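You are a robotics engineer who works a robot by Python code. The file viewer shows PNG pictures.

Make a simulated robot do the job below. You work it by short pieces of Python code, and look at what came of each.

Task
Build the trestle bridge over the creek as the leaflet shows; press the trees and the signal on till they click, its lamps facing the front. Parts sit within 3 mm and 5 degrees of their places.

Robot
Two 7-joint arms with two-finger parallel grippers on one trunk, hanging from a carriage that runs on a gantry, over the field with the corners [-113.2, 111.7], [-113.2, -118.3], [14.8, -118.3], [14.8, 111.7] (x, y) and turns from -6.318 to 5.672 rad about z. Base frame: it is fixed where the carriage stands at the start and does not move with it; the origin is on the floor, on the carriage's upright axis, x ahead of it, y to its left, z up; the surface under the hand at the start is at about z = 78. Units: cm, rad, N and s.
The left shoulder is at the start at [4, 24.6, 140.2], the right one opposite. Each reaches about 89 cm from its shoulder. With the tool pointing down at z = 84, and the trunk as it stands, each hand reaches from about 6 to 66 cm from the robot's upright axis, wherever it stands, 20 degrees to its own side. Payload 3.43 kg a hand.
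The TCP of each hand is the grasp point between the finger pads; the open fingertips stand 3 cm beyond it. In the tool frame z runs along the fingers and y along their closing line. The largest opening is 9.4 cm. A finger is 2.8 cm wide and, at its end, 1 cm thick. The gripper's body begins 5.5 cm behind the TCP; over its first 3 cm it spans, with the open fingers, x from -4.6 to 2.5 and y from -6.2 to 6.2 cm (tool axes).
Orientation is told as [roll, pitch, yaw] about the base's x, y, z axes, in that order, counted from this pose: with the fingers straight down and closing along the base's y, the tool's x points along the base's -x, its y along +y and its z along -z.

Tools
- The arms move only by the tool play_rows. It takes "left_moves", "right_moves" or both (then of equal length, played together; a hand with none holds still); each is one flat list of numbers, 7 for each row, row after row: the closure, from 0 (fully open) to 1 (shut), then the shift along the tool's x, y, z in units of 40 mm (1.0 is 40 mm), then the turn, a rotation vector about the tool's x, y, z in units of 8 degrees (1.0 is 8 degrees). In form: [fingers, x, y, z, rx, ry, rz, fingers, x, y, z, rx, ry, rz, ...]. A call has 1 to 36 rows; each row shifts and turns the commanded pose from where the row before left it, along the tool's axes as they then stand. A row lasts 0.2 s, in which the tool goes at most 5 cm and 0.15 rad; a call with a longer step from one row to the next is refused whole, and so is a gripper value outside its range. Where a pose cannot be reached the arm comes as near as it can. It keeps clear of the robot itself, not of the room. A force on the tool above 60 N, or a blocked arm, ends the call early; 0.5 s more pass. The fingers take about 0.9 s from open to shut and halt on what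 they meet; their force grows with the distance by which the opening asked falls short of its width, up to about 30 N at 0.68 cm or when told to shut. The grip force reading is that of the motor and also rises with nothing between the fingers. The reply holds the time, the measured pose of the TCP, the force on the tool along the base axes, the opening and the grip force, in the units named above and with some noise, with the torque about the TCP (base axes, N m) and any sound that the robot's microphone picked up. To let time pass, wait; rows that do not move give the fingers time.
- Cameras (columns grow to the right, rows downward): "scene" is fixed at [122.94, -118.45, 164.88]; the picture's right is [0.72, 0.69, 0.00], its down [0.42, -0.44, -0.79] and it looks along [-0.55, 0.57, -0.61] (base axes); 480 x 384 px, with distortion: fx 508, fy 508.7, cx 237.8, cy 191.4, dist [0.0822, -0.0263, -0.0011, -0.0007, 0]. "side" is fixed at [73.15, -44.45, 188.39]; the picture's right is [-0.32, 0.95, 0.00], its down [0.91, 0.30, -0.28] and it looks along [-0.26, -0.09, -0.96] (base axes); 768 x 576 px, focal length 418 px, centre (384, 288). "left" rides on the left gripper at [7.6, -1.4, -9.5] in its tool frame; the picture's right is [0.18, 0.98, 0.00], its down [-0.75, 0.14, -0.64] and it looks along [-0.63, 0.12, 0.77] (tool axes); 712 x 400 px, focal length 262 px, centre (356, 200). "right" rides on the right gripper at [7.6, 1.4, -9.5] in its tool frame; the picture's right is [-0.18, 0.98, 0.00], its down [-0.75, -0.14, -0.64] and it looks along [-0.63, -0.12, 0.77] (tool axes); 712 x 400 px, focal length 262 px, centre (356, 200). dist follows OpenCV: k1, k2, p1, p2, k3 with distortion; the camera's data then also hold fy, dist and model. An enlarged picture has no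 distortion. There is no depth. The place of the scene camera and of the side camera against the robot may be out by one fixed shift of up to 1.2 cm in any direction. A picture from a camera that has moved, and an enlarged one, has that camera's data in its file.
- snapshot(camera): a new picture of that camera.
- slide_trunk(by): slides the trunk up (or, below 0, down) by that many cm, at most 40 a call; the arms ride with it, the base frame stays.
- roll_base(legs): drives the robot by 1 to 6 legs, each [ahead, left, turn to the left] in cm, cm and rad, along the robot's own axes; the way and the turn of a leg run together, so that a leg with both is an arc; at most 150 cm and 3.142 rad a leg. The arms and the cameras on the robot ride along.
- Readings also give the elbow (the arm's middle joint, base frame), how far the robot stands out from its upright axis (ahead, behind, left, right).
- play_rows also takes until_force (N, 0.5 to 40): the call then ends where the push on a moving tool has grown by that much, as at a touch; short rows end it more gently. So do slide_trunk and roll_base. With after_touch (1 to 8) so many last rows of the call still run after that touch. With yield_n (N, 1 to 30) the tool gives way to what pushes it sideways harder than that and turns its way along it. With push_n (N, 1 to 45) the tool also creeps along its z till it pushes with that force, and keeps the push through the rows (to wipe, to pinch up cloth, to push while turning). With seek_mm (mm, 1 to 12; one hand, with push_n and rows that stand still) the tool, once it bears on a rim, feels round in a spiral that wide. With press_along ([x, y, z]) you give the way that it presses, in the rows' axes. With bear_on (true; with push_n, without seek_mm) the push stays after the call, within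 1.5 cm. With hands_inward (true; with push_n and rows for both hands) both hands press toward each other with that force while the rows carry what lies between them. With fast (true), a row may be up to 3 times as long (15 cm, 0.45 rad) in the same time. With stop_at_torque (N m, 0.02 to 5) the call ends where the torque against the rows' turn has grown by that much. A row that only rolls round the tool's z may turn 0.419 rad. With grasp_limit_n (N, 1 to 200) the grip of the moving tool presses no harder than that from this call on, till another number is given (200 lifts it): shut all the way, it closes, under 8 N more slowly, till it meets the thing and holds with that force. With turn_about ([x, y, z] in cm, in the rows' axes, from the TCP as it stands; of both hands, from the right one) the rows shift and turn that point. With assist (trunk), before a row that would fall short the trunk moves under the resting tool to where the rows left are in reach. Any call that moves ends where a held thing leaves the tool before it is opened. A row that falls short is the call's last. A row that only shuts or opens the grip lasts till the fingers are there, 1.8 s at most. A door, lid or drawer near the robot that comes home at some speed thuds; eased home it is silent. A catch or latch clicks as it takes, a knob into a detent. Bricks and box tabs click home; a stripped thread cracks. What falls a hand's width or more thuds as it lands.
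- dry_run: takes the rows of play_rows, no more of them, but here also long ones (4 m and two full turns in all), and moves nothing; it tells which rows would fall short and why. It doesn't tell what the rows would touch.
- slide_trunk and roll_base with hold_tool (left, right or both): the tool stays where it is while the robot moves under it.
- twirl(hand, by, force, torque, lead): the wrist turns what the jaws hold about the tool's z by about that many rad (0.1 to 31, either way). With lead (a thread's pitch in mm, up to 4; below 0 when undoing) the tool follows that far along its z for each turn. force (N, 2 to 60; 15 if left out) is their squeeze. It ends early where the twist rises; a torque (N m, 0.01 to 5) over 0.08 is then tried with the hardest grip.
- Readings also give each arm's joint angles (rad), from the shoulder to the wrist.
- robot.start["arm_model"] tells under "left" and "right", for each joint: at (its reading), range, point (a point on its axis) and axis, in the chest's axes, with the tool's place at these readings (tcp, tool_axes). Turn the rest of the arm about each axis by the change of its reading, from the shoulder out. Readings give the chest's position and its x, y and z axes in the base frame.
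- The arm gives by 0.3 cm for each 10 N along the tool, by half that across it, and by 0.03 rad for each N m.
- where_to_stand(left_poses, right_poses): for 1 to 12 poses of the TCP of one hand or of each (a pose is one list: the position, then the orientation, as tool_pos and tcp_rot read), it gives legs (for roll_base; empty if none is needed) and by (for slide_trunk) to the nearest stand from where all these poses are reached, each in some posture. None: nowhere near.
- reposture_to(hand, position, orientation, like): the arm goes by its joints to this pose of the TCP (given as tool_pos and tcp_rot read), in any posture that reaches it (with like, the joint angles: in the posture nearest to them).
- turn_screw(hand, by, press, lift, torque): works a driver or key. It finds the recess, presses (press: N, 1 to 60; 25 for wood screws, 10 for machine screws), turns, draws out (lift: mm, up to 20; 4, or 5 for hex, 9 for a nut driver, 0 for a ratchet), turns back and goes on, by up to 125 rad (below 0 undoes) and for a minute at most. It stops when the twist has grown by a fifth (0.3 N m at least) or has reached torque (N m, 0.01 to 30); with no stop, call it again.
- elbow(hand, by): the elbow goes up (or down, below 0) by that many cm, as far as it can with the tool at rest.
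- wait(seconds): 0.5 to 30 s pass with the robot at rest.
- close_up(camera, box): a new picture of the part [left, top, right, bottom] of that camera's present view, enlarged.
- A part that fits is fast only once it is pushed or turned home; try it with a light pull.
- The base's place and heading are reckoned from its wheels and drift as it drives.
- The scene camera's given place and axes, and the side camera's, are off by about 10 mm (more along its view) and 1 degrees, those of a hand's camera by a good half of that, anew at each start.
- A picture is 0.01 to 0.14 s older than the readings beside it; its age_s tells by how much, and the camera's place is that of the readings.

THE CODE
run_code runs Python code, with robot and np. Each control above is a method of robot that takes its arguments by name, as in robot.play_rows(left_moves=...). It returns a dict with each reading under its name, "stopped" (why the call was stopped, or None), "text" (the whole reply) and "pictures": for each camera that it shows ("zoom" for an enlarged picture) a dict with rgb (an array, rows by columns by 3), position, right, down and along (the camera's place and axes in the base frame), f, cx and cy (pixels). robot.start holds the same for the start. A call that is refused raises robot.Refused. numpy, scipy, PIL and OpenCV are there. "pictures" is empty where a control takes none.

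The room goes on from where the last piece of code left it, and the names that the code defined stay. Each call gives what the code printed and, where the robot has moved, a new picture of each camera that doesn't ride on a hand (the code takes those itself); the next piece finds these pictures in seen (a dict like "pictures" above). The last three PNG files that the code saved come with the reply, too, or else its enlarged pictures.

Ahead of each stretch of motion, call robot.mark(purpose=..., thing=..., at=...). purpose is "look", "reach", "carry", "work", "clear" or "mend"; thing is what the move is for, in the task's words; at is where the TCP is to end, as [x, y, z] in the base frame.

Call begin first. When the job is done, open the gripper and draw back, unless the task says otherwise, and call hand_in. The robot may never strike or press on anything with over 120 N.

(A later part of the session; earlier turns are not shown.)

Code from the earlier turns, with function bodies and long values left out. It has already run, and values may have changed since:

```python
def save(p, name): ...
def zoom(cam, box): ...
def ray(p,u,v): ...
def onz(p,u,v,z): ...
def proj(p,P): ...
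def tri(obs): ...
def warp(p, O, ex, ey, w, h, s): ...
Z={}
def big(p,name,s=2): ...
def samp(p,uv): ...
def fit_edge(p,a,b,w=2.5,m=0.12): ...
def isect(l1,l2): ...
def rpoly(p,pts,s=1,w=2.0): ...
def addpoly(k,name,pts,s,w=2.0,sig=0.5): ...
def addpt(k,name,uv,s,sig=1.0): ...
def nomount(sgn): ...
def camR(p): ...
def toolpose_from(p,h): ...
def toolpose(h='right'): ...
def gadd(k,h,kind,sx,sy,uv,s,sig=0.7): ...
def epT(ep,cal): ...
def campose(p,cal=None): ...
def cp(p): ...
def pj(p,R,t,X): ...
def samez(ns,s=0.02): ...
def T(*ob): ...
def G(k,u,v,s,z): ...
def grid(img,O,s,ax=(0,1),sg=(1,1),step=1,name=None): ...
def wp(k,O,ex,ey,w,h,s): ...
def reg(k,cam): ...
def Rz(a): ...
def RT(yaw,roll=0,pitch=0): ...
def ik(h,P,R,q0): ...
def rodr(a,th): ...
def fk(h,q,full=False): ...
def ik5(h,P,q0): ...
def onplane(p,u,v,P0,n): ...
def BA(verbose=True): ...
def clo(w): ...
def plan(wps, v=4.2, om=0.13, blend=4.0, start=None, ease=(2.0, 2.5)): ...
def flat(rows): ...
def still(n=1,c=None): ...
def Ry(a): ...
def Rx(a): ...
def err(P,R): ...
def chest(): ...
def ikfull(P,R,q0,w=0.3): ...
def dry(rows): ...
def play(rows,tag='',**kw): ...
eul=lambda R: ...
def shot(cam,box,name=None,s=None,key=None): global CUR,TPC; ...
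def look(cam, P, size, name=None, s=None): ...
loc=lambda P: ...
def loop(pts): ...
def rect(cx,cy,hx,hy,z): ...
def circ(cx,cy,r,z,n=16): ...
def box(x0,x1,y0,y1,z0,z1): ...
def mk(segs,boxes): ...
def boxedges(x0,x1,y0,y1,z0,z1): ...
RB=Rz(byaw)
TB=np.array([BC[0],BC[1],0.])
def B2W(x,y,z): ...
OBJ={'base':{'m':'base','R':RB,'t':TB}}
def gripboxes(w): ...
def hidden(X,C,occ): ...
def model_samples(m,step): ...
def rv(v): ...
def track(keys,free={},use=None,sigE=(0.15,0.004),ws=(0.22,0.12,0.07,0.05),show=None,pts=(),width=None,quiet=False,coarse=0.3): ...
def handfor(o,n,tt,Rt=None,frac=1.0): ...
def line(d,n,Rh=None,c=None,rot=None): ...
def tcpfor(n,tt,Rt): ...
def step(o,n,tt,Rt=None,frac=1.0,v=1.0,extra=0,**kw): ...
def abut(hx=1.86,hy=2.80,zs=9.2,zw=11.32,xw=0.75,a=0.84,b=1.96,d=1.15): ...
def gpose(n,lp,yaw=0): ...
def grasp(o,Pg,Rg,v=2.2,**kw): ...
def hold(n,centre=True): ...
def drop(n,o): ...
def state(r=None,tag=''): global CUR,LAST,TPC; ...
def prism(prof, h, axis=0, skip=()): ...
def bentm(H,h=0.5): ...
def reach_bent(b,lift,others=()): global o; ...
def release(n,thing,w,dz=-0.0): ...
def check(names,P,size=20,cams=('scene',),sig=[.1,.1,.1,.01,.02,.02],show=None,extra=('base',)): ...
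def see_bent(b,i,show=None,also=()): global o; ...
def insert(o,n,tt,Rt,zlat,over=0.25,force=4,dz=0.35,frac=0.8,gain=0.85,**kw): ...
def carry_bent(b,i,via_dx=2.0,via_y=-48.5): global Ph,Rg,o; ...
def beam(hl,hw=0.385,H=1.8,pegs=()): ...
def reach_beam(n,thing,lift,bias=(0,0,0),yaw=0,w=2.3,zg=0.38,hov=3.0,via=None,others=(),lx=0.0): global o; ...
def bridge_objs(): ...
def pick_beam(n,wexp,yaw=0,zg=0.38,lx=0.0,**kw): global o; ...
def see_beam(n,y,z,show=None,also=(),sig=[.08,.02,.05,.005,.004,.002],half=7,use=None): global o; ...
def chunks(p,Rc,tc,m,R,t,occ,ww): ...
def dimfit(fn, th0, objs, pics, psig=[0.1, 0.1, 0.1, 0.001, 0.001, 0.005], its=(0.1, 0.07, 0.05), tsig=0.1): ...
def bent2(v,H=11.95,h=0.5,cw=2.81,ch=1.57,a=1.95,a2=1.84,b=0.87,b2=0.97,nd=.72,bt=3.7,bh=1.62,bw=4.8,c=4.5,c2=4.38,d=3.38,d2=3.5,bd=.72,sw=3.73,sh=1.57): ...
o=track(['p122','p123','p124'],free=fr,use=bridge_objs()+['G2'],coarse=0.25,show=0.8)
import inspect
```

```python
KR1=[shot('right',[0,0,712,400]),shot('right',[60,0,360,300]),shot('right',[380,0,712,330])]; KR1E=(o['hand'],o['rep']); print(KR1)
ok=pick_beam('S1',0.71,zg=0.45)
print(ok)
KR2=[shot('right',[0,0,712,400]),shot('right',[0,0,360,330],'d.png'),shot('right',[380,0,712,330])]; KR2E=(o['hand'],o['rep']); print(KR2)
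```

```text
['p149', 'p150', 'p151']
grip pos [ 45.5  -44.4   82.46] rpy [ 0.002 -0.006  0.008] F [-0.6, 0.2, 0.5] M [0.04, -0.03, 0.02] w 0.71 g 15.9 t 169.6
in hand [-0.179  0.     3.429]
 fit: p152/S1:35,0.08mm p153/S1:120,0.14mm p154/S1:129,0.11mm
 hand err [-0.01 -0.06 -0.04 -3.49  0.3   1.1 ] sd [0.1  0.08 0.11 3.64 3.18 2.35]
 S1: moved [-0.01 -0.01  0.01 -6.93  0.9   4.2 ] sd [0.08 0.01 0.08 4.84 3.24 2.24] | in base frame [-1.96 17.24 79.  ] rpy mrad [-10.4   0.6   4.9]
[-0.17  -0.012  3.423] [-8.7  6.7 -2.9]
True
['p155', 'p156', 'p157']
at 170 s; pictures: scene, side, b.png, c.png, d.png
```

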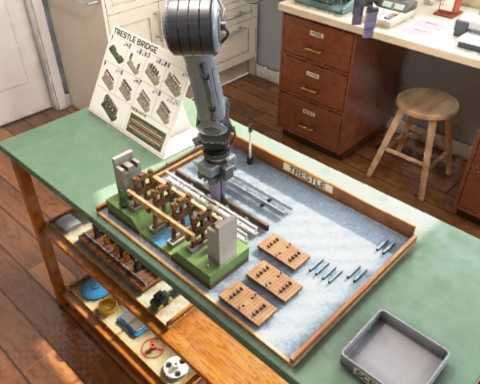

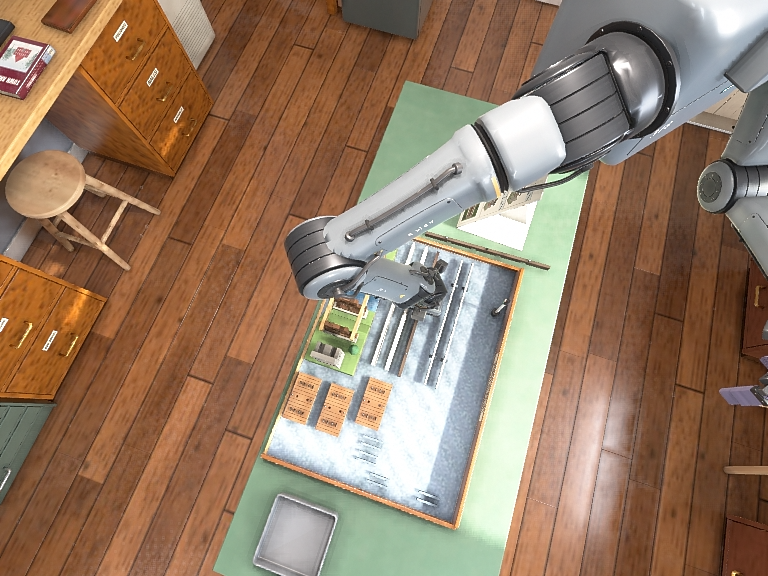

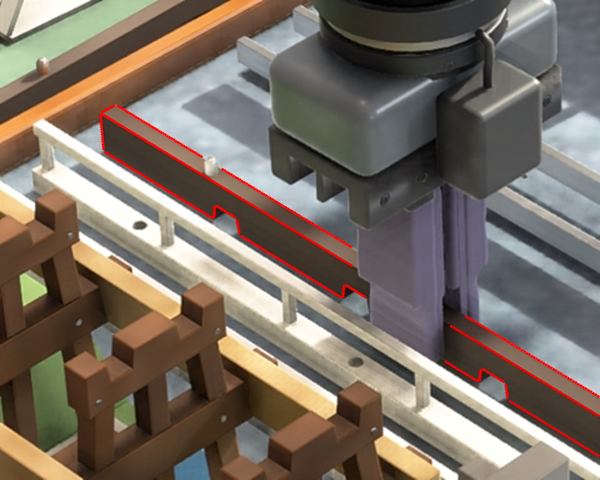

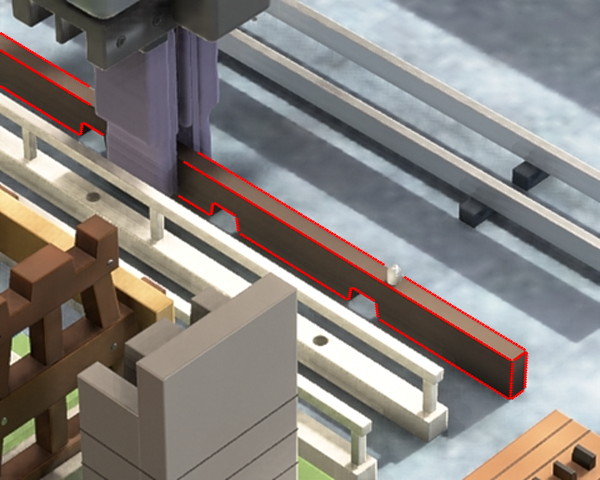

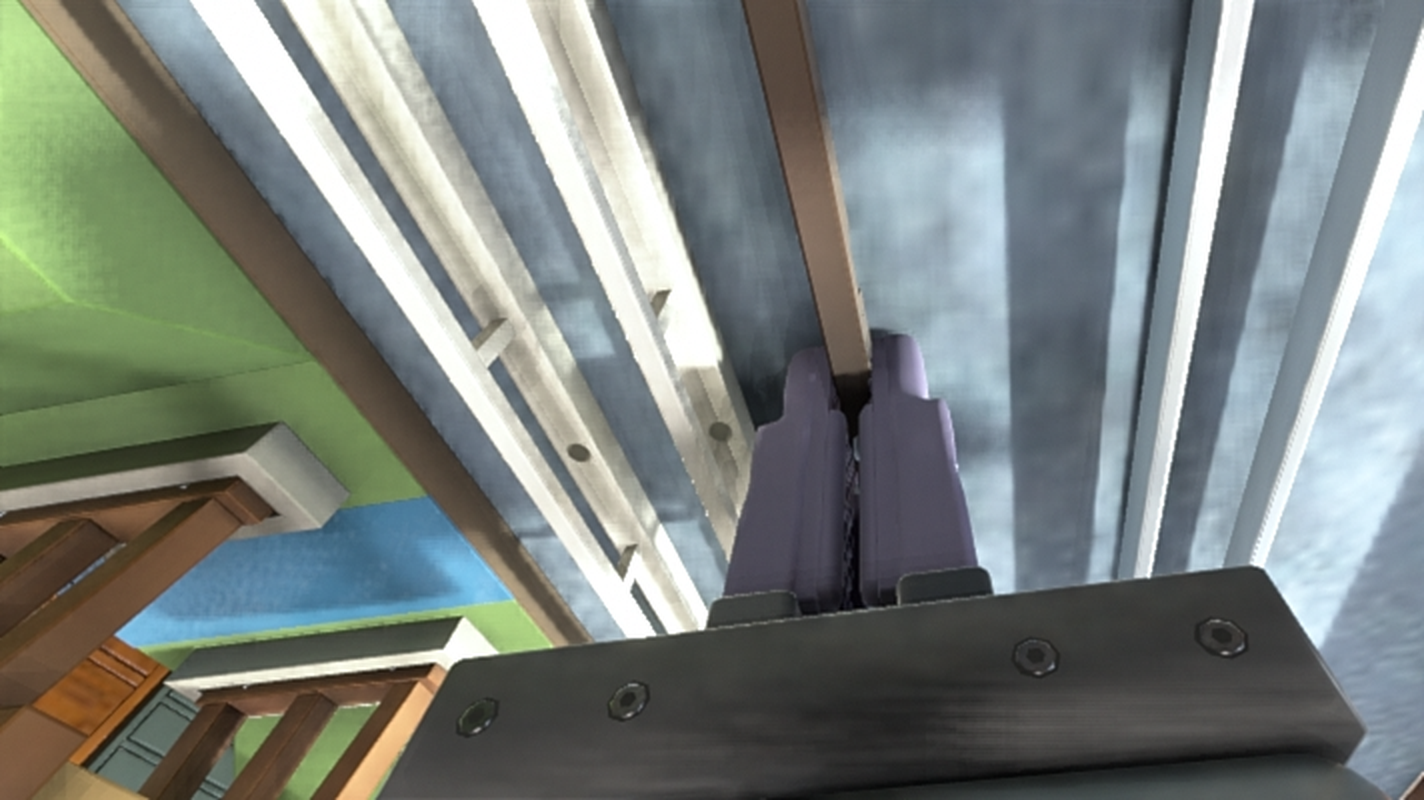

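```python
Ph,Rh=tcpfor('S1',B2W(0.03,1.405+0.12,95.45),RB)
wps=[(CUR[0]+[0,0,5.5],),([Ph[0]-0.3,-52.0,Ph[2]+0.9],Rh),(Ph+[0,0,0.9],),(Ph,)]
rows=plan(wps,blend=[2.5,4,1.0]); print(len(rows))
robot.mark(purpose='carry',thing='stringer',at=(Ph-[0,0,4.2]).round(1).tolist())
play(rows); err(Ph,Rh); print(LAST['right_joint angles'], LAST['right_grip_force'] if 'right_grip_force' in LAST else '')
def see_str(n,y,z,show=None,also=('A1','A2'),sig=[.08,.02,.05,.005,.004,.002],xs=13):
    global o
    ks=[look('scene',B2W(-xs,y,z),20),look('scene',B2W(xs,y,z),20),look('right',B2W(-2.5,y*0.6,z-2),24),look('scene',B2W(0,y,z-2),22)]
    fr={n:sig}; fr.update({m:[.03,.03,.01,.002,.003,.003] for m in also})
    o=track(ks,free=fr,use=bridge_objs()+[n],show=show,coarse=0.25)
    t,R=o[n]
    print('  ends',[np.round((t+R@[s*17.59,0,0]-TB)@RB,2) for s in (-1,1)])
see_str('S1',1.4,94,show=1.4,also=('A1','A2','B1','B2','B3','B4'))
```

```text
9
 pos [ 47.52 -60.29  98.54] rpy [ 0.01  -0.001 -0.001] F [-0.7, 0.7, 0.2] M [-0.02, -0.01, 0.02] w 0.71 g 16.1 t 171.9
  err pos [ 0.016 -0.077 -0.327] rot mrad [ 1.1  5.7 -5.6]
[-0.808, 1.733, -1.316, 2.08, 0.595, -0.311, 2.304] 
 fit: p158/base:2,0.18mm p158/A1:108,0.11mm p158/B1:68,0.12mm p158/B2:114,0.13mm p158/G1:14,0.26mm p158/G2:37,0.41mm p158/S1:83,0.05mm p159/base:52,0.06mm p159/A2:87,0.14mm p159/B1:24,0.09mm p159/B3:129,0.11mm p159/B4:135,0.12mm p159/G1:54,0.28mm p159/G2:64,0.39mm p159/S1:98,0.06mm p160/base:69,0.05mm p160/B1:146,0.12mm p160/B3:75,0.14mm p160/B4:7,0.07mm p160/G1:62,0.13mm p160/G2:70,0.18mm p160/S1:38,0.20mm p161/base:64,0.19mm p161/A1:29,0.19mm p161/A2:22,0.12mm p161/B1:138,0.12mm p161/B2:134,0.15mm p161/B3:126,0.11mm p161/B4:94,0.15mm p161/G1:97,0.27mm p161/G2:90,0.39mm p161/S1:130,0.06mm
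 hand err [-0.03 -0.14 -0.02 -3.65  0.15  0.28] sd [0.02 0.01 0.02 1.24 1.01 0.69]
 S1: moved [0.03 0.01 0.13 3.46 1.25 3.96] sd [0.02 0.01 0.02 3.05 1.38 0.95] | in base frame [ 0.03  1.31 95.23] rpy mrad [ 0.9  7.  -1.4]
 A1: moved [ 0.01 -0.    0.   -0.42 -0.57  3.86] sd [0.02 0.01 0.01 1.37 2.03 2.42] | in base frame [-16.94  -0.02  83.47] rpy mrad [  -0.5   -1.2 3138.9]
 A2: moved [-0.02  0.    0.    0.68  2.62 -0.54] sd [0.02 0.02 0.01 1.53 1.72 2.15] | in base frame [16.95  0.02 83.46] rpy mrad [0.7 2.6 2.7]
 B1: moved [-0.02  0.   -0.01  0.47 -0.45  4.72] sd [0.01 0.01 0.01 1.09 1.12 1.46] | in base frame [-3.51  0.01 80.62] rpy mrad [ 0.4 -2.5  1.9]
 B2: moved [ 0.01 -0.04 -0.    1.58  1.01  1.23] sd [0.02 0.01 0.01 1.4  1.83 2.15] | in base frame [-10.56  -0.04  83.45] rpy mrad [1.8 0.5 3. ]
 B3: moved [ 0.    0.03 -0.01 -0.49 -1.7   1.82] sd [0.01 0.01 0.01 1.18 1.24 1.69] | in base frame [ 3.54 -0.02 80.62] rpy mrad [-0.5 -1.9  1.4]
 B4: moved [ 0.04  0.04 -0.    0.12 -0.86  3.35] sd [0.01 0.01 0.01 1.48 1.74 2.07] | in base frame [10.57  0.02 83.45] rpy mrad [ 0.2 -2.6  4.7]
  ends [array([-17.56,   1.33,  95.35]), array([17.62,  1.29, 95.1 ])]
at 172 s; pictures: scene, side, a.png, b.png, c.png
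```

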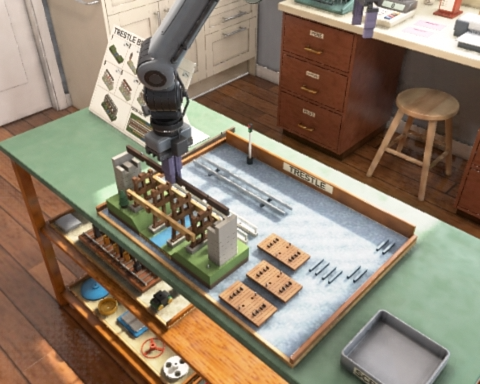

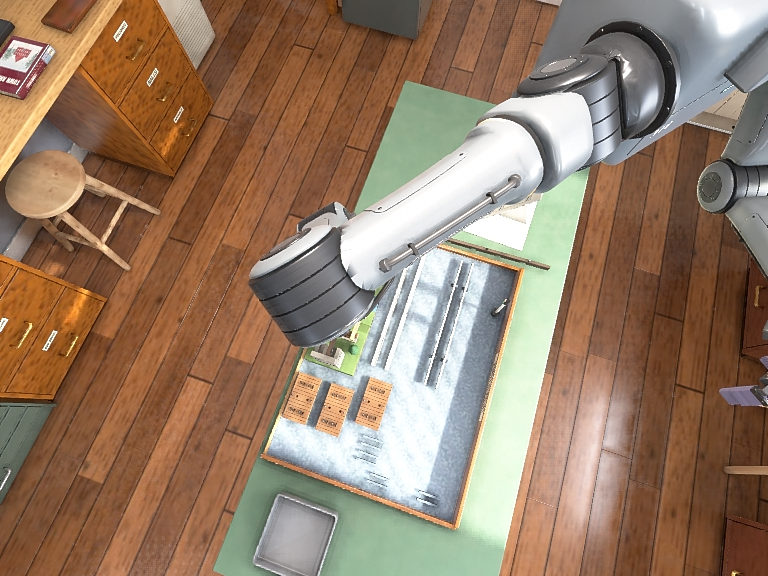

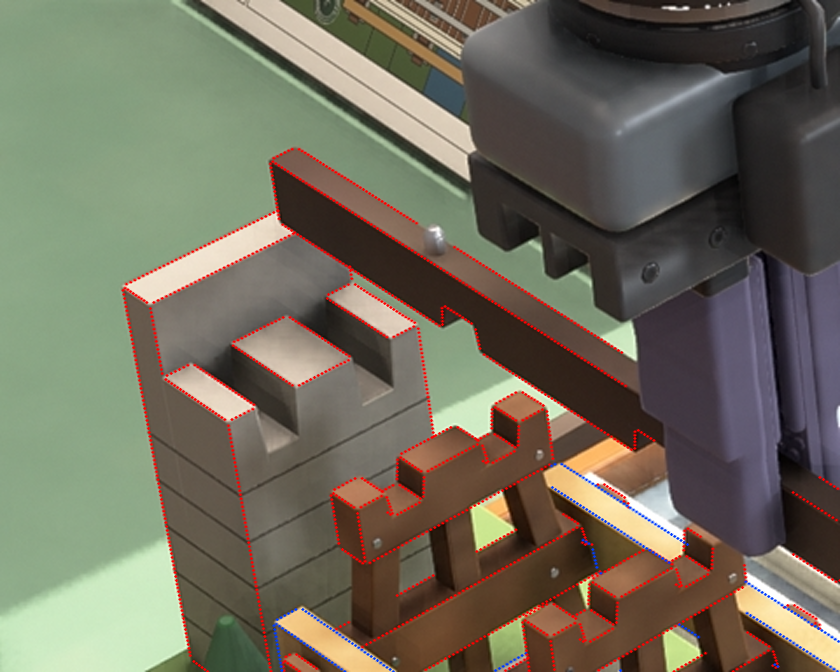

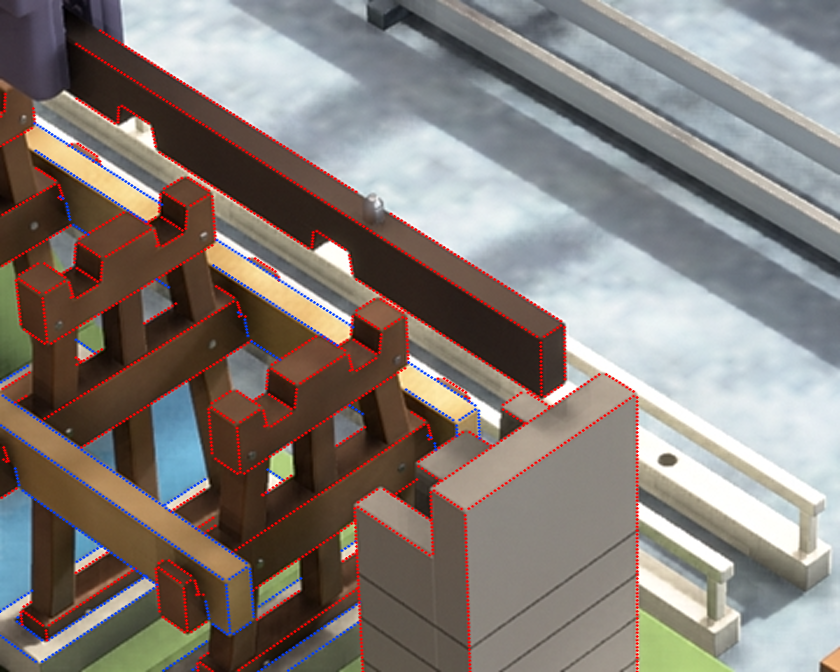

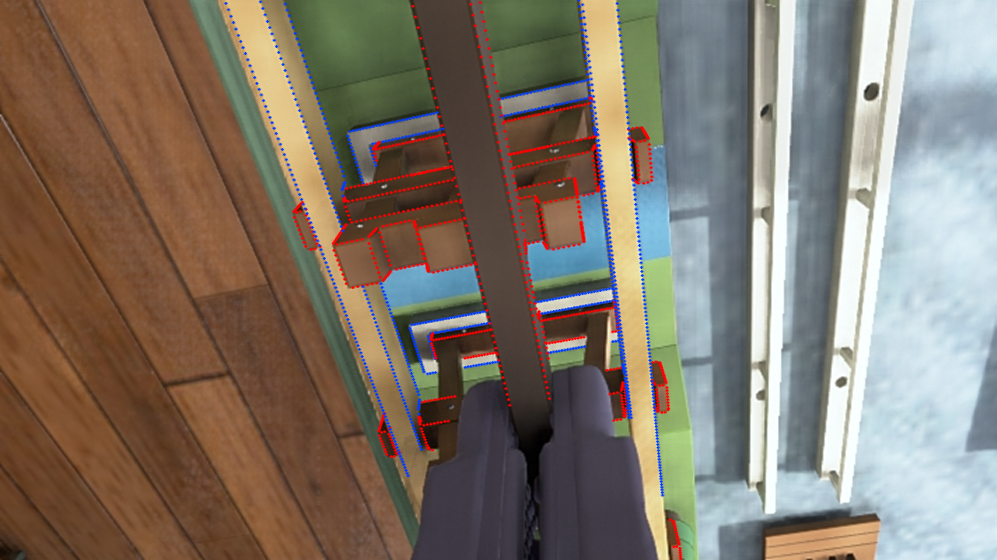

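```python
r=step(o,'S1',B2W(0.02,1.405,93.15),RB,frac=0.7,v=0.45,until_force=2)
see_str('S1',1.4,93,show=1.2,also=())
```

```text
pos [ 47.53 -60.13  96.6 ] rpy [ 0.004 -0.007 -0.001] F [0.0, -0.1, -0.6] M [0.03, -0.05, -0.01] w 0.71 g 15.8 t 173.4
  asked [-0.029  0.097 -2.078] [-0.6 -4.9  1. ] reported [ 0.009  0.158 -1.945] [-6.  -6.2  0.6] q [-0.787, 1.679, -1.286, 2.039, 0.545, -0.332, 2.306]
 fit: p162/base:7,0.29mm p162/A1:99,0.10mm p162/B1:66,0.16mm p162/B2:113,0.13mm p162/B3:2,0.23mm p162/G1:22,0.26mm p162/G2:33,0.44mm p162/S1:82,0.05mm p163/base:61,0.04mm p163/A2:84,0.15mm p163/B1:15,0.09mm p163/B3:114,0.12mm p163/B4:123,0.11mm p163/G1:54,0.28mm p163/G2:57,0.37mm p163/S1:90,0.08mm p164/base:65,0.07mm p164/B1:138,0.11mm p164/B3:53,0.13mm p164/B4:4,0.04mm p164/G1:63,0.19mm p164/G2:63,0.13mm p164/S1:37,0.14mm p165/base:68,0.24mm p165/A1:11,0.13mm p165/A2:34,0.11mm p165/B1:122,0.13mm p165/B2:119,0.14mm p165/B3:115,0.10mm p165/B4:85,0.12mm p165/G1:105,0.26mm p165/G2:81,0.39mm p165/S1:132,0.07mm
 hand err [-0.08 -0.1  -0.05 -1.67 -0.08 -1.35] sd [0.01 0.01 0.01 1.24 0.72 0.67]
 S1: moved [ 0.02  0.01  0.08 -2.66 -0.45  0.69] sd [0.02 0.01 0.02 3.09 1.24 0.97] | in base frame [ 0.03  1.51 93.34] rpy mrad [-5.7  0.2 -1.7]
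  ends [array([-17.56,   1.54,  93.35]), array([17.62,  1.48, 93.34])]
at 173 s; pictures: scene, side, a.png, b.png, c.png
```

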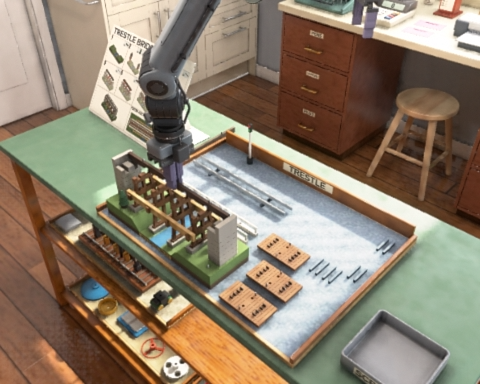

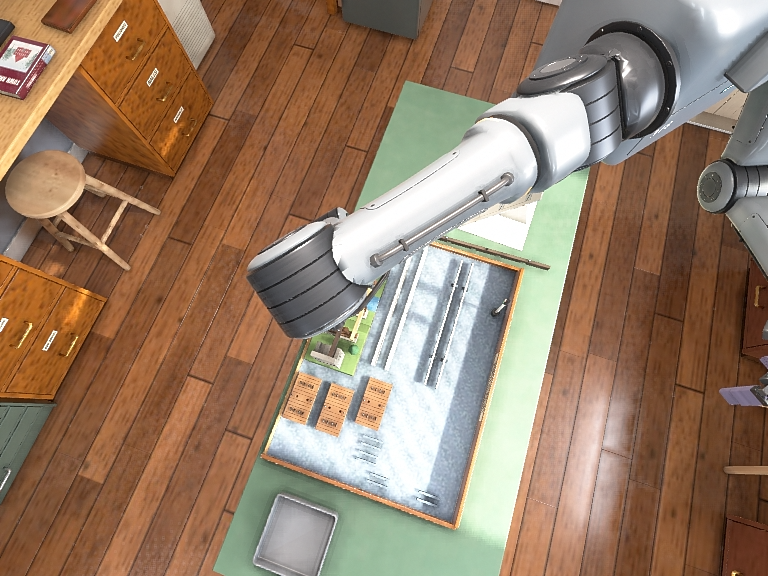

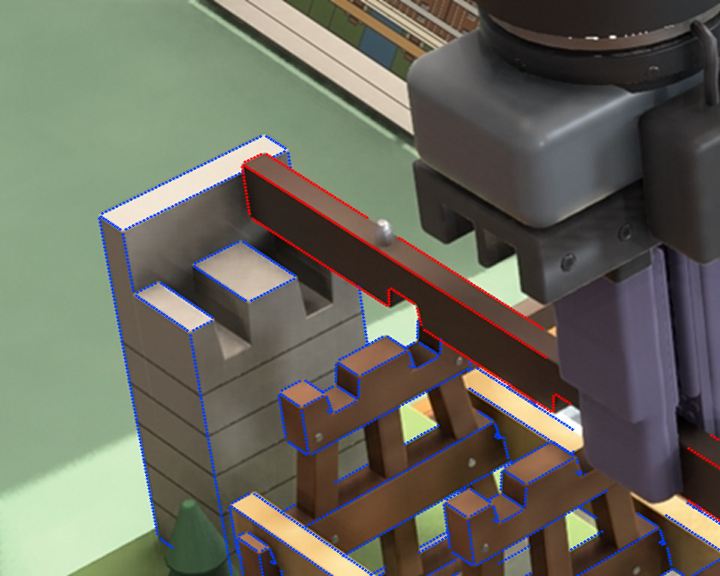

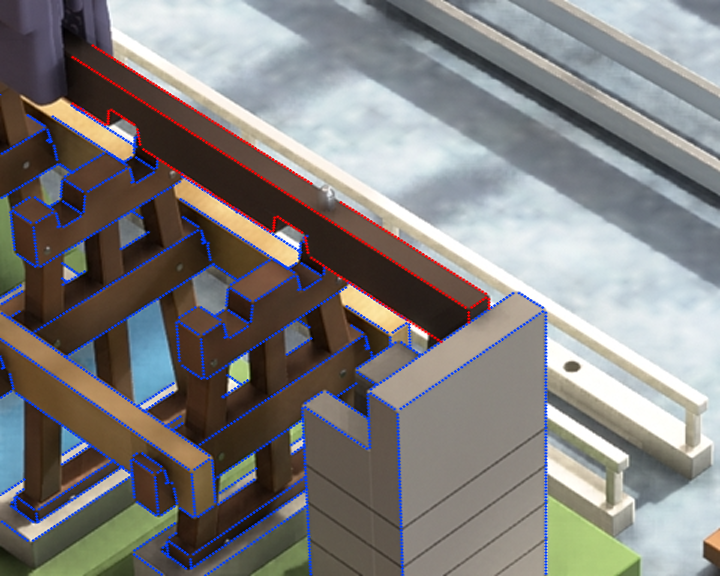

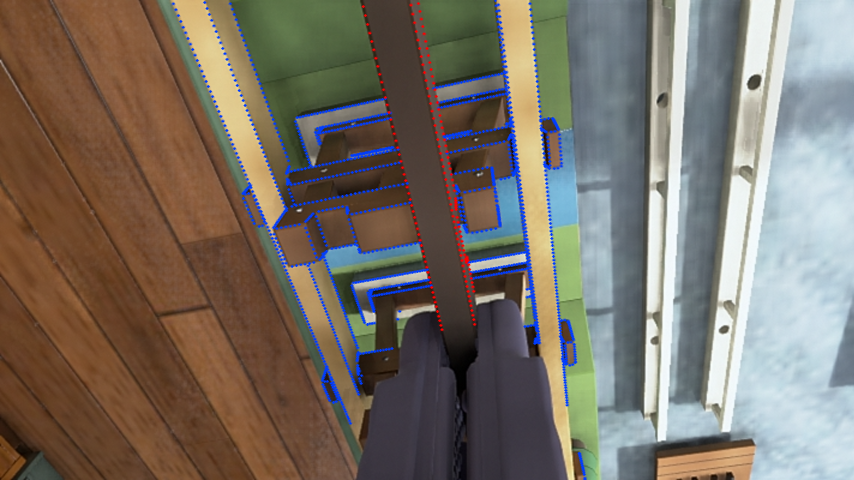

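```python
r=insert(o,'S1',B2W(0.02,1.405,91.23),RB,93.0,force=3.5,gain=0.75)
see_str('S1',1.4,92.5,show=1.2,also=())
```

```text
aim [0.02 1.43]
insert pos [ 47.48 -60.25  94.59] rpy [ 0.015 -0.005  0.001] F [0.1, 0.0, -0.3] M [-0.01, 0.02, 0.04] w 0.71 g 16.2 t 175.5 | stopped in row 7 (right hand): the force on the tool changed by as much as was asked; the commanded pose now l
 fit: p166/base:10,0.15mm p166/A1:107,0.11mm p166/B1:49,0.10mm p166/B2:95,0.14mm p166/B3:3,0.08mm p166/G1:26,0.22mm p166/G2:4,0.25mm p166/S1:53,0.08mm p167/base:64,0.05mm p167/A2:90,0.16mm p167/B1:6,0.03mm p167/B3:106,0.13mm p167/B4:112,0.11mm p167/G1:53,0.28mm p167/G2:9,0.44mm p167/S1:68,0.07mm p168/base:69,0.07mm p168/B1:148,0.14mm p168/B3:47,0.12mm p168/B4:4,0.03mm p168/G1:63,0.20mm p168/G2:59,0.25mm p168/S1:38,0.12mm p169/base:71,0.15mm p169/A1:13,0.21mm p169/A2:38,0.17mm p169/B1:99,0.10mm p169/B2:98,0.18mm p169/B3:103,0.11mm p169/B4:77,0.16mm p169/G1:108,0.27mm p169/G2:12,0.43mm p169/S1:106,0.07mm
 hand err [-0.09 -0.1  -0.13  1.89 -0.89 -1.59] sd [0.01 0.01 0.01 1.15 0.73 0.7 ]
 S1: moved [-0.02  0.   -0.03 -0.36 -0.56  0.57] sd [0.04 0.01 0.02 3.33 1.89 1.34] | in base frame [-0.05  1.44 91.22] rpy mrad [9.1 0.6 0.2]
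  ends [array([-17.64,   1.44,  91.24]), array([17.54,  1.44, 91.21])]
at 175 s; pictures: scene, side, a.png, b.png, c.png
```

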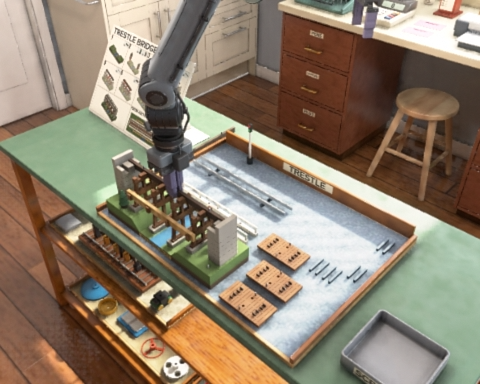

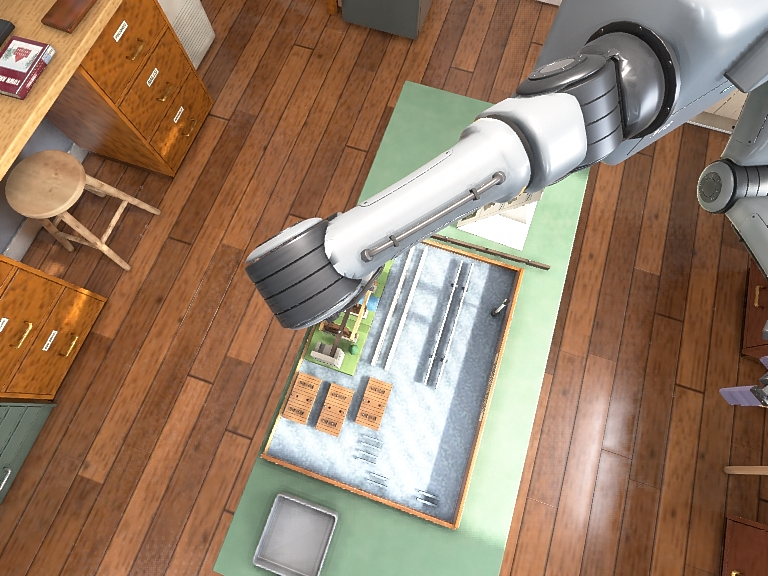

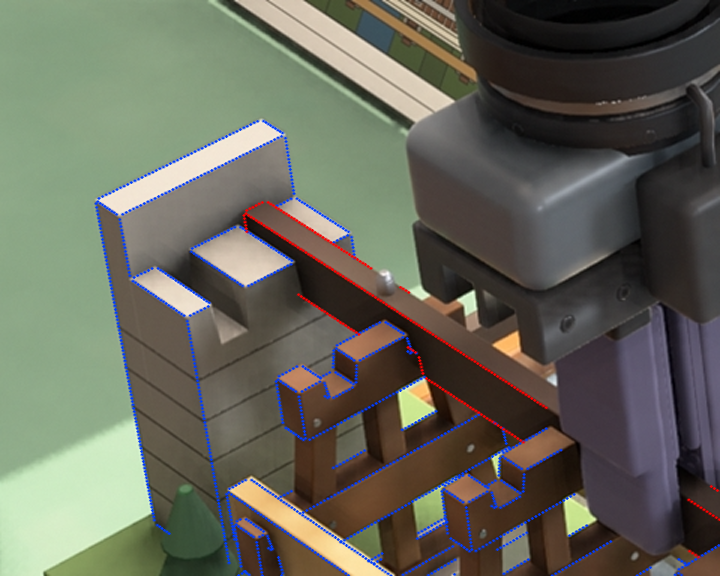

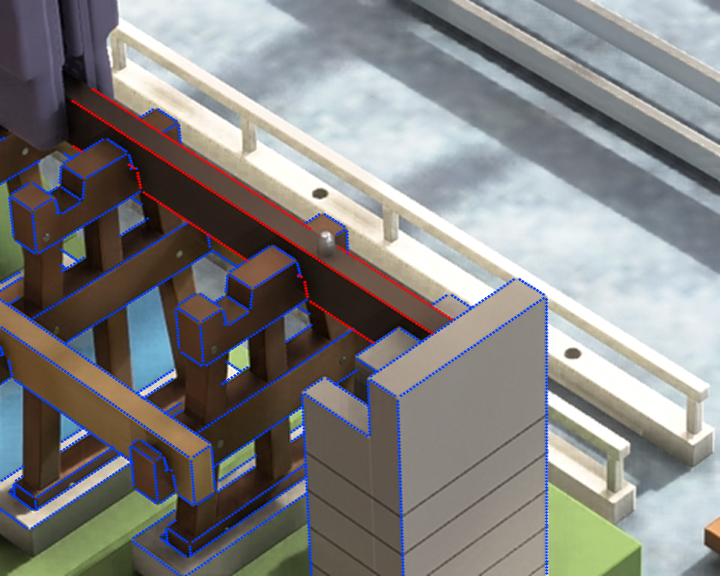

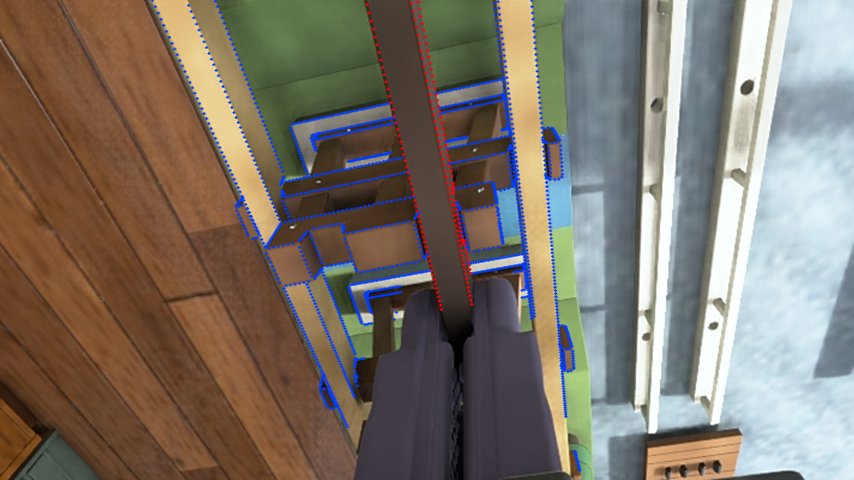

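```python
k1=look('scene',[20,-32,88],48,'a.png'); k2=look('side',[20,-30,86],48,'b.png'); print(k1,k2)
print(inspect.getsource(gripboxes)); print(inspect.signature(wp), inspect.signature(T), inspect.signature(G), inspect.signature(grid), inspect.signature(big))
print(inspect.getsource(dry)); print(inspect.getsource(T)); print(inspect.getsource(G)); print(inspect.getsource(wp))
print({k:LAST[k] for k in LAST if 'chest' in k or 'elbow' in k})
```

```text
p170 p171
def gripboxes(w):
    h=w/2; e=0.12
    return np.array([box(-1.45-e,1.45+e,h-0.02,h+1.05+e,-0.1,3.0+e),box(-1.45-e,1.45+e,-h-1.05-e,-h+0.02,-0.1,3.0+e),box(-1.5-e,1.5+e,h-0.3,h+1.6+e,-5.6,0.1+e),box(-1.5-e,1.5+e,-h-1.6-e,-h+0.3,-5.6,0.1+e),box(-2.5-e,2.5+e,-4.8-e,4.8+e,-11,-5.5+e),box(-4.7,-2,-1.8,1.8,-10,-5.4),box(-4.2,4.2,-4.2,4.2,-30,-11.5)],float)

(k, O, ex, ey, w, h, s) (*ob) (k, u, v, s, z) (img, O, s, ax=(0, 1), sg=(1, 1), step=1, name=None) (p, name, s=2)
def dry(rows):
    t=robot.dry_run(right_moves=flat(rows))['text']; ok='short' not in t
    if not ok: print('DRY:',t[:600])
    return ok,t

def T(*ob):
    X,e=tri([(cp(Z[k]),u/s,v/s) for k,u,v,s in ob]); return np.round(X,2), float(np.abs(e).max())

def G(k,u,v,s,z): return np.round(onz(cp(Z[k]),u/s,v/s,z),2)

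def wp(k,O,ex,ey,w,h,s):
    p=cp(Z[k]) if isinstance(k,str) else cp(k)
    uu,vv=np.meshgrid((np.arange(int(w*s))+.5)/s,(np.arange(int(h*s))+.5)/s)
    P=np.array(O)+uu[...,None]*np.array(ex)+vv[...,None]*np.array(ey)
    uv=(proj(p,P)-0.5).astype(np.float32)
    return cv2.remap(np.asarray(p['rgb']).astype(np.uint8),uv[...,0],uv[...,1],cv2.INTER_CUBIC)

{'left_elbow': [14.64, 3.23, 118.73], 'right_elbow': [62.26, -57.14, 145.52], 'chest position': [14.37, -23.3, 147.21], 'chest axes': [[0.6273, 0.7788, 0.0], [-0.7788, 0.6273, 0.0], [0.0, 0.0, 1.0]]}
at 175 s; pictures: a.png, b.png
```

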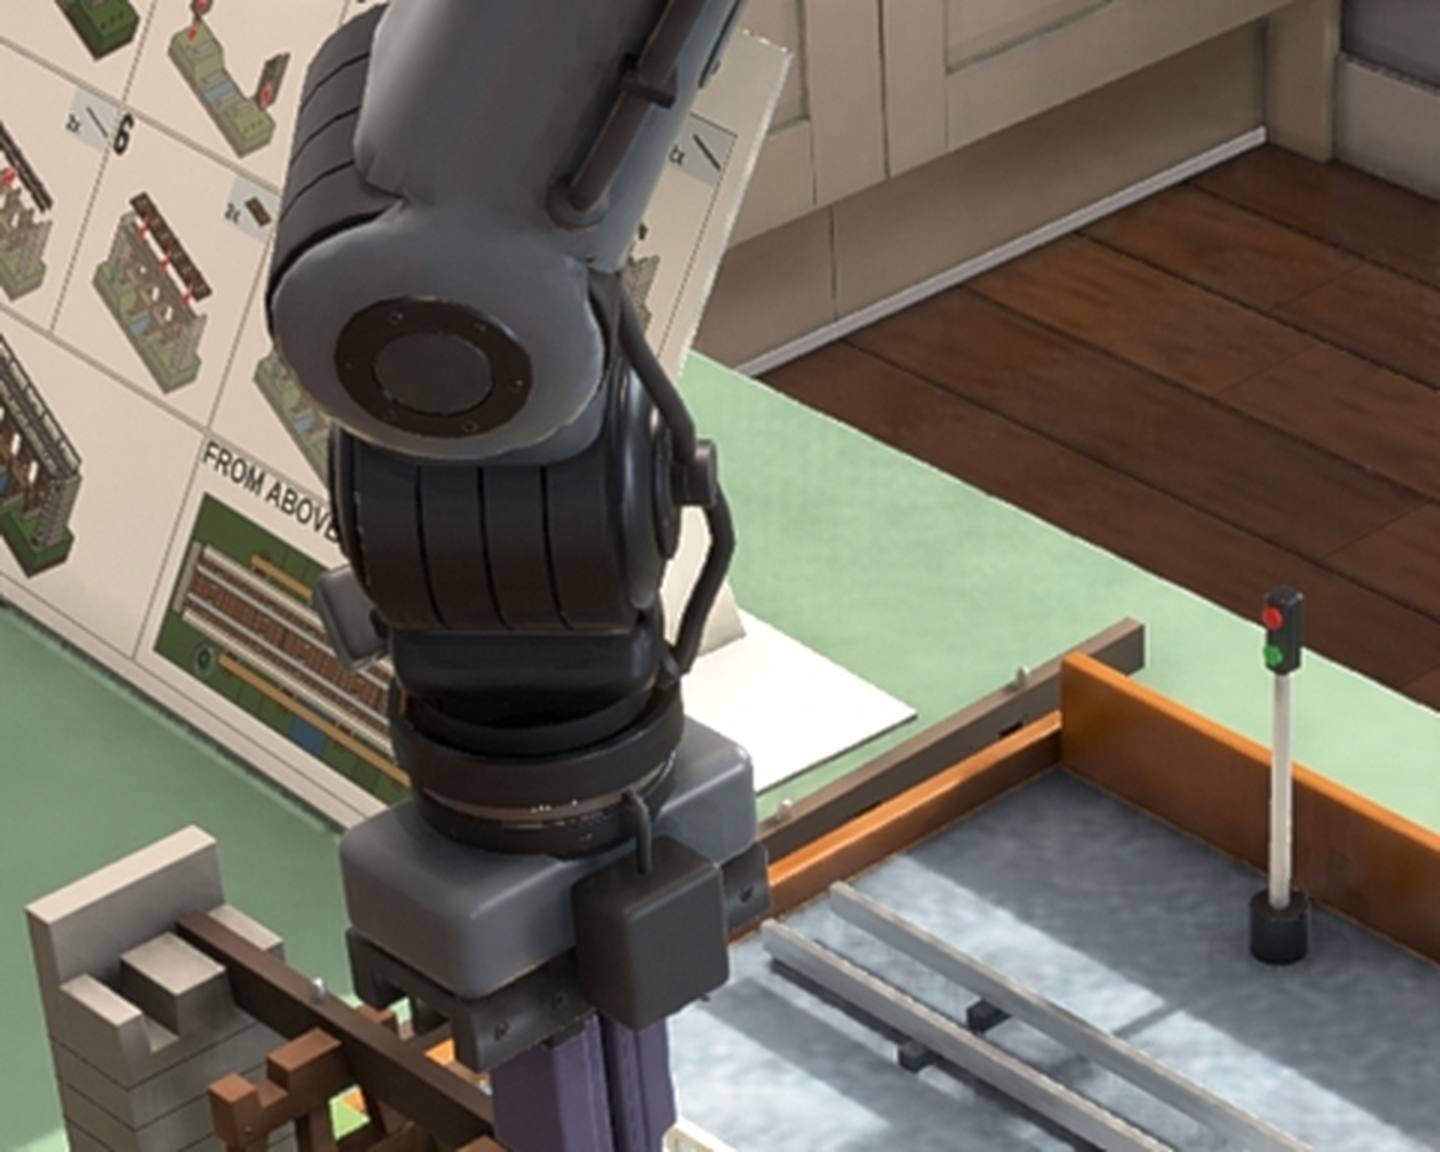

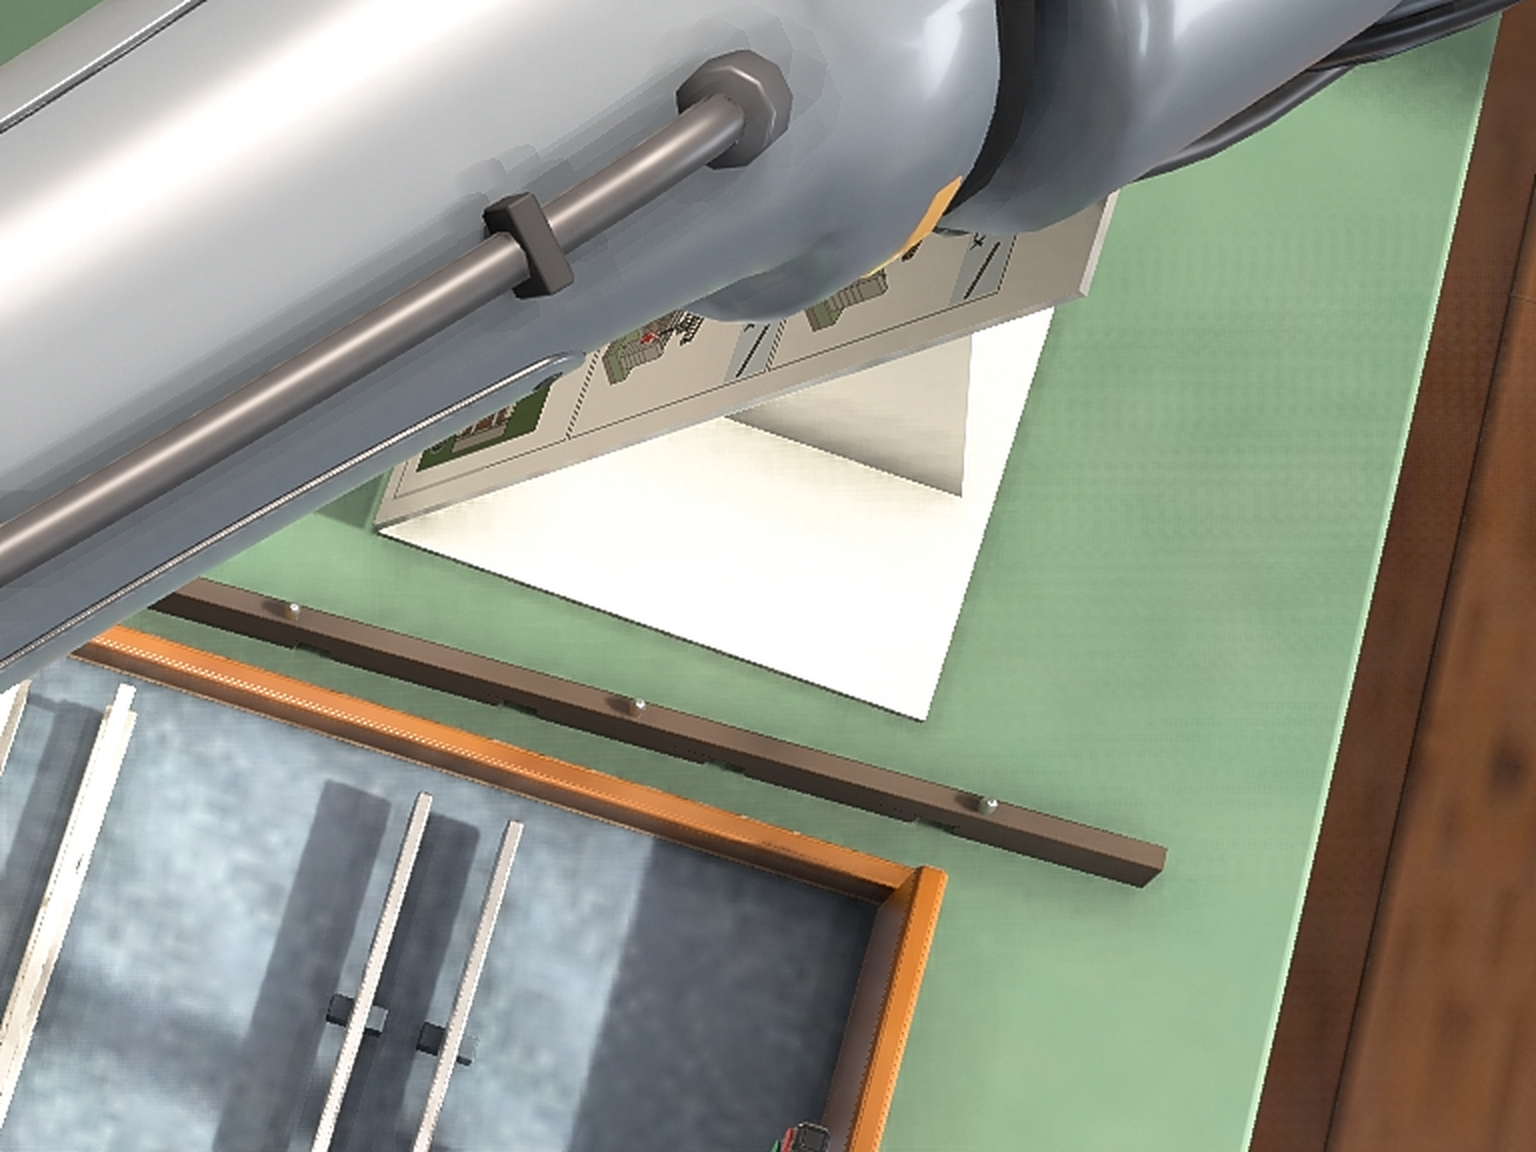

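```python
print(Z['p170']['rgb'].shape, Z['p171']['rgb'].shape)
s1=1440/Z['p170']['rgb'].shape[1]; s2=1536/Z['p171']['rgb'].shape[1]
print('top corner',T(('p170',793,52,s1),('p171',1088,295,s2)))
print('foot corner',T(('p170',916,714,s1),('p171',924,719,s2)))
print('bottom corner',G('p171',378,530,s2,78.2))
print('wall outer top',G('p171',500,733,s2,80.4),G('p171',700,793,s2,80.4),'inner top',G('p171',500,752,s2,80.4))
print('pegs',T(('p170',786,803,s1),('p171',639,704,s2)),T(('p170',1022,669,s1),('p171',989,803,s2)))
print(OBJ['S2']['t'],OBJ['S2']['R'][:,0])
```

```text
(384, 480, 3) (576, 768, 3)
top corner (array([ 19.12, -26.68, 104.38]), 0.3)
foot corner (array([ 19.23, -22.67,  78.04]), 0.0)
bottom corner [ 18.48 -41.75  78.2 ]
wall outer top [ 25.26 -36.09  80.4 ] [ 25.21 -29.41  80.4 ] inner top [ 25.9  -35.92  80.4 ]
pegs (array([ 22.77, -32.03,  80.23]), 0.2) (array([ 22.51, -20.48,  80.32]), 0.4)
[ 22.751 -32.056  77.877] [-0.025  1.     0.001]
at 175 s; pictures: none, as the robot has not moved
```

```python
k1=look('scene',[25,-28,80],10,'a.png'); k2=look('side',[25,-30,80],10,'b.png'); print(k1,k2)
```

```text
p172 p173
at 175 s; pictures: a.png, b.png
```

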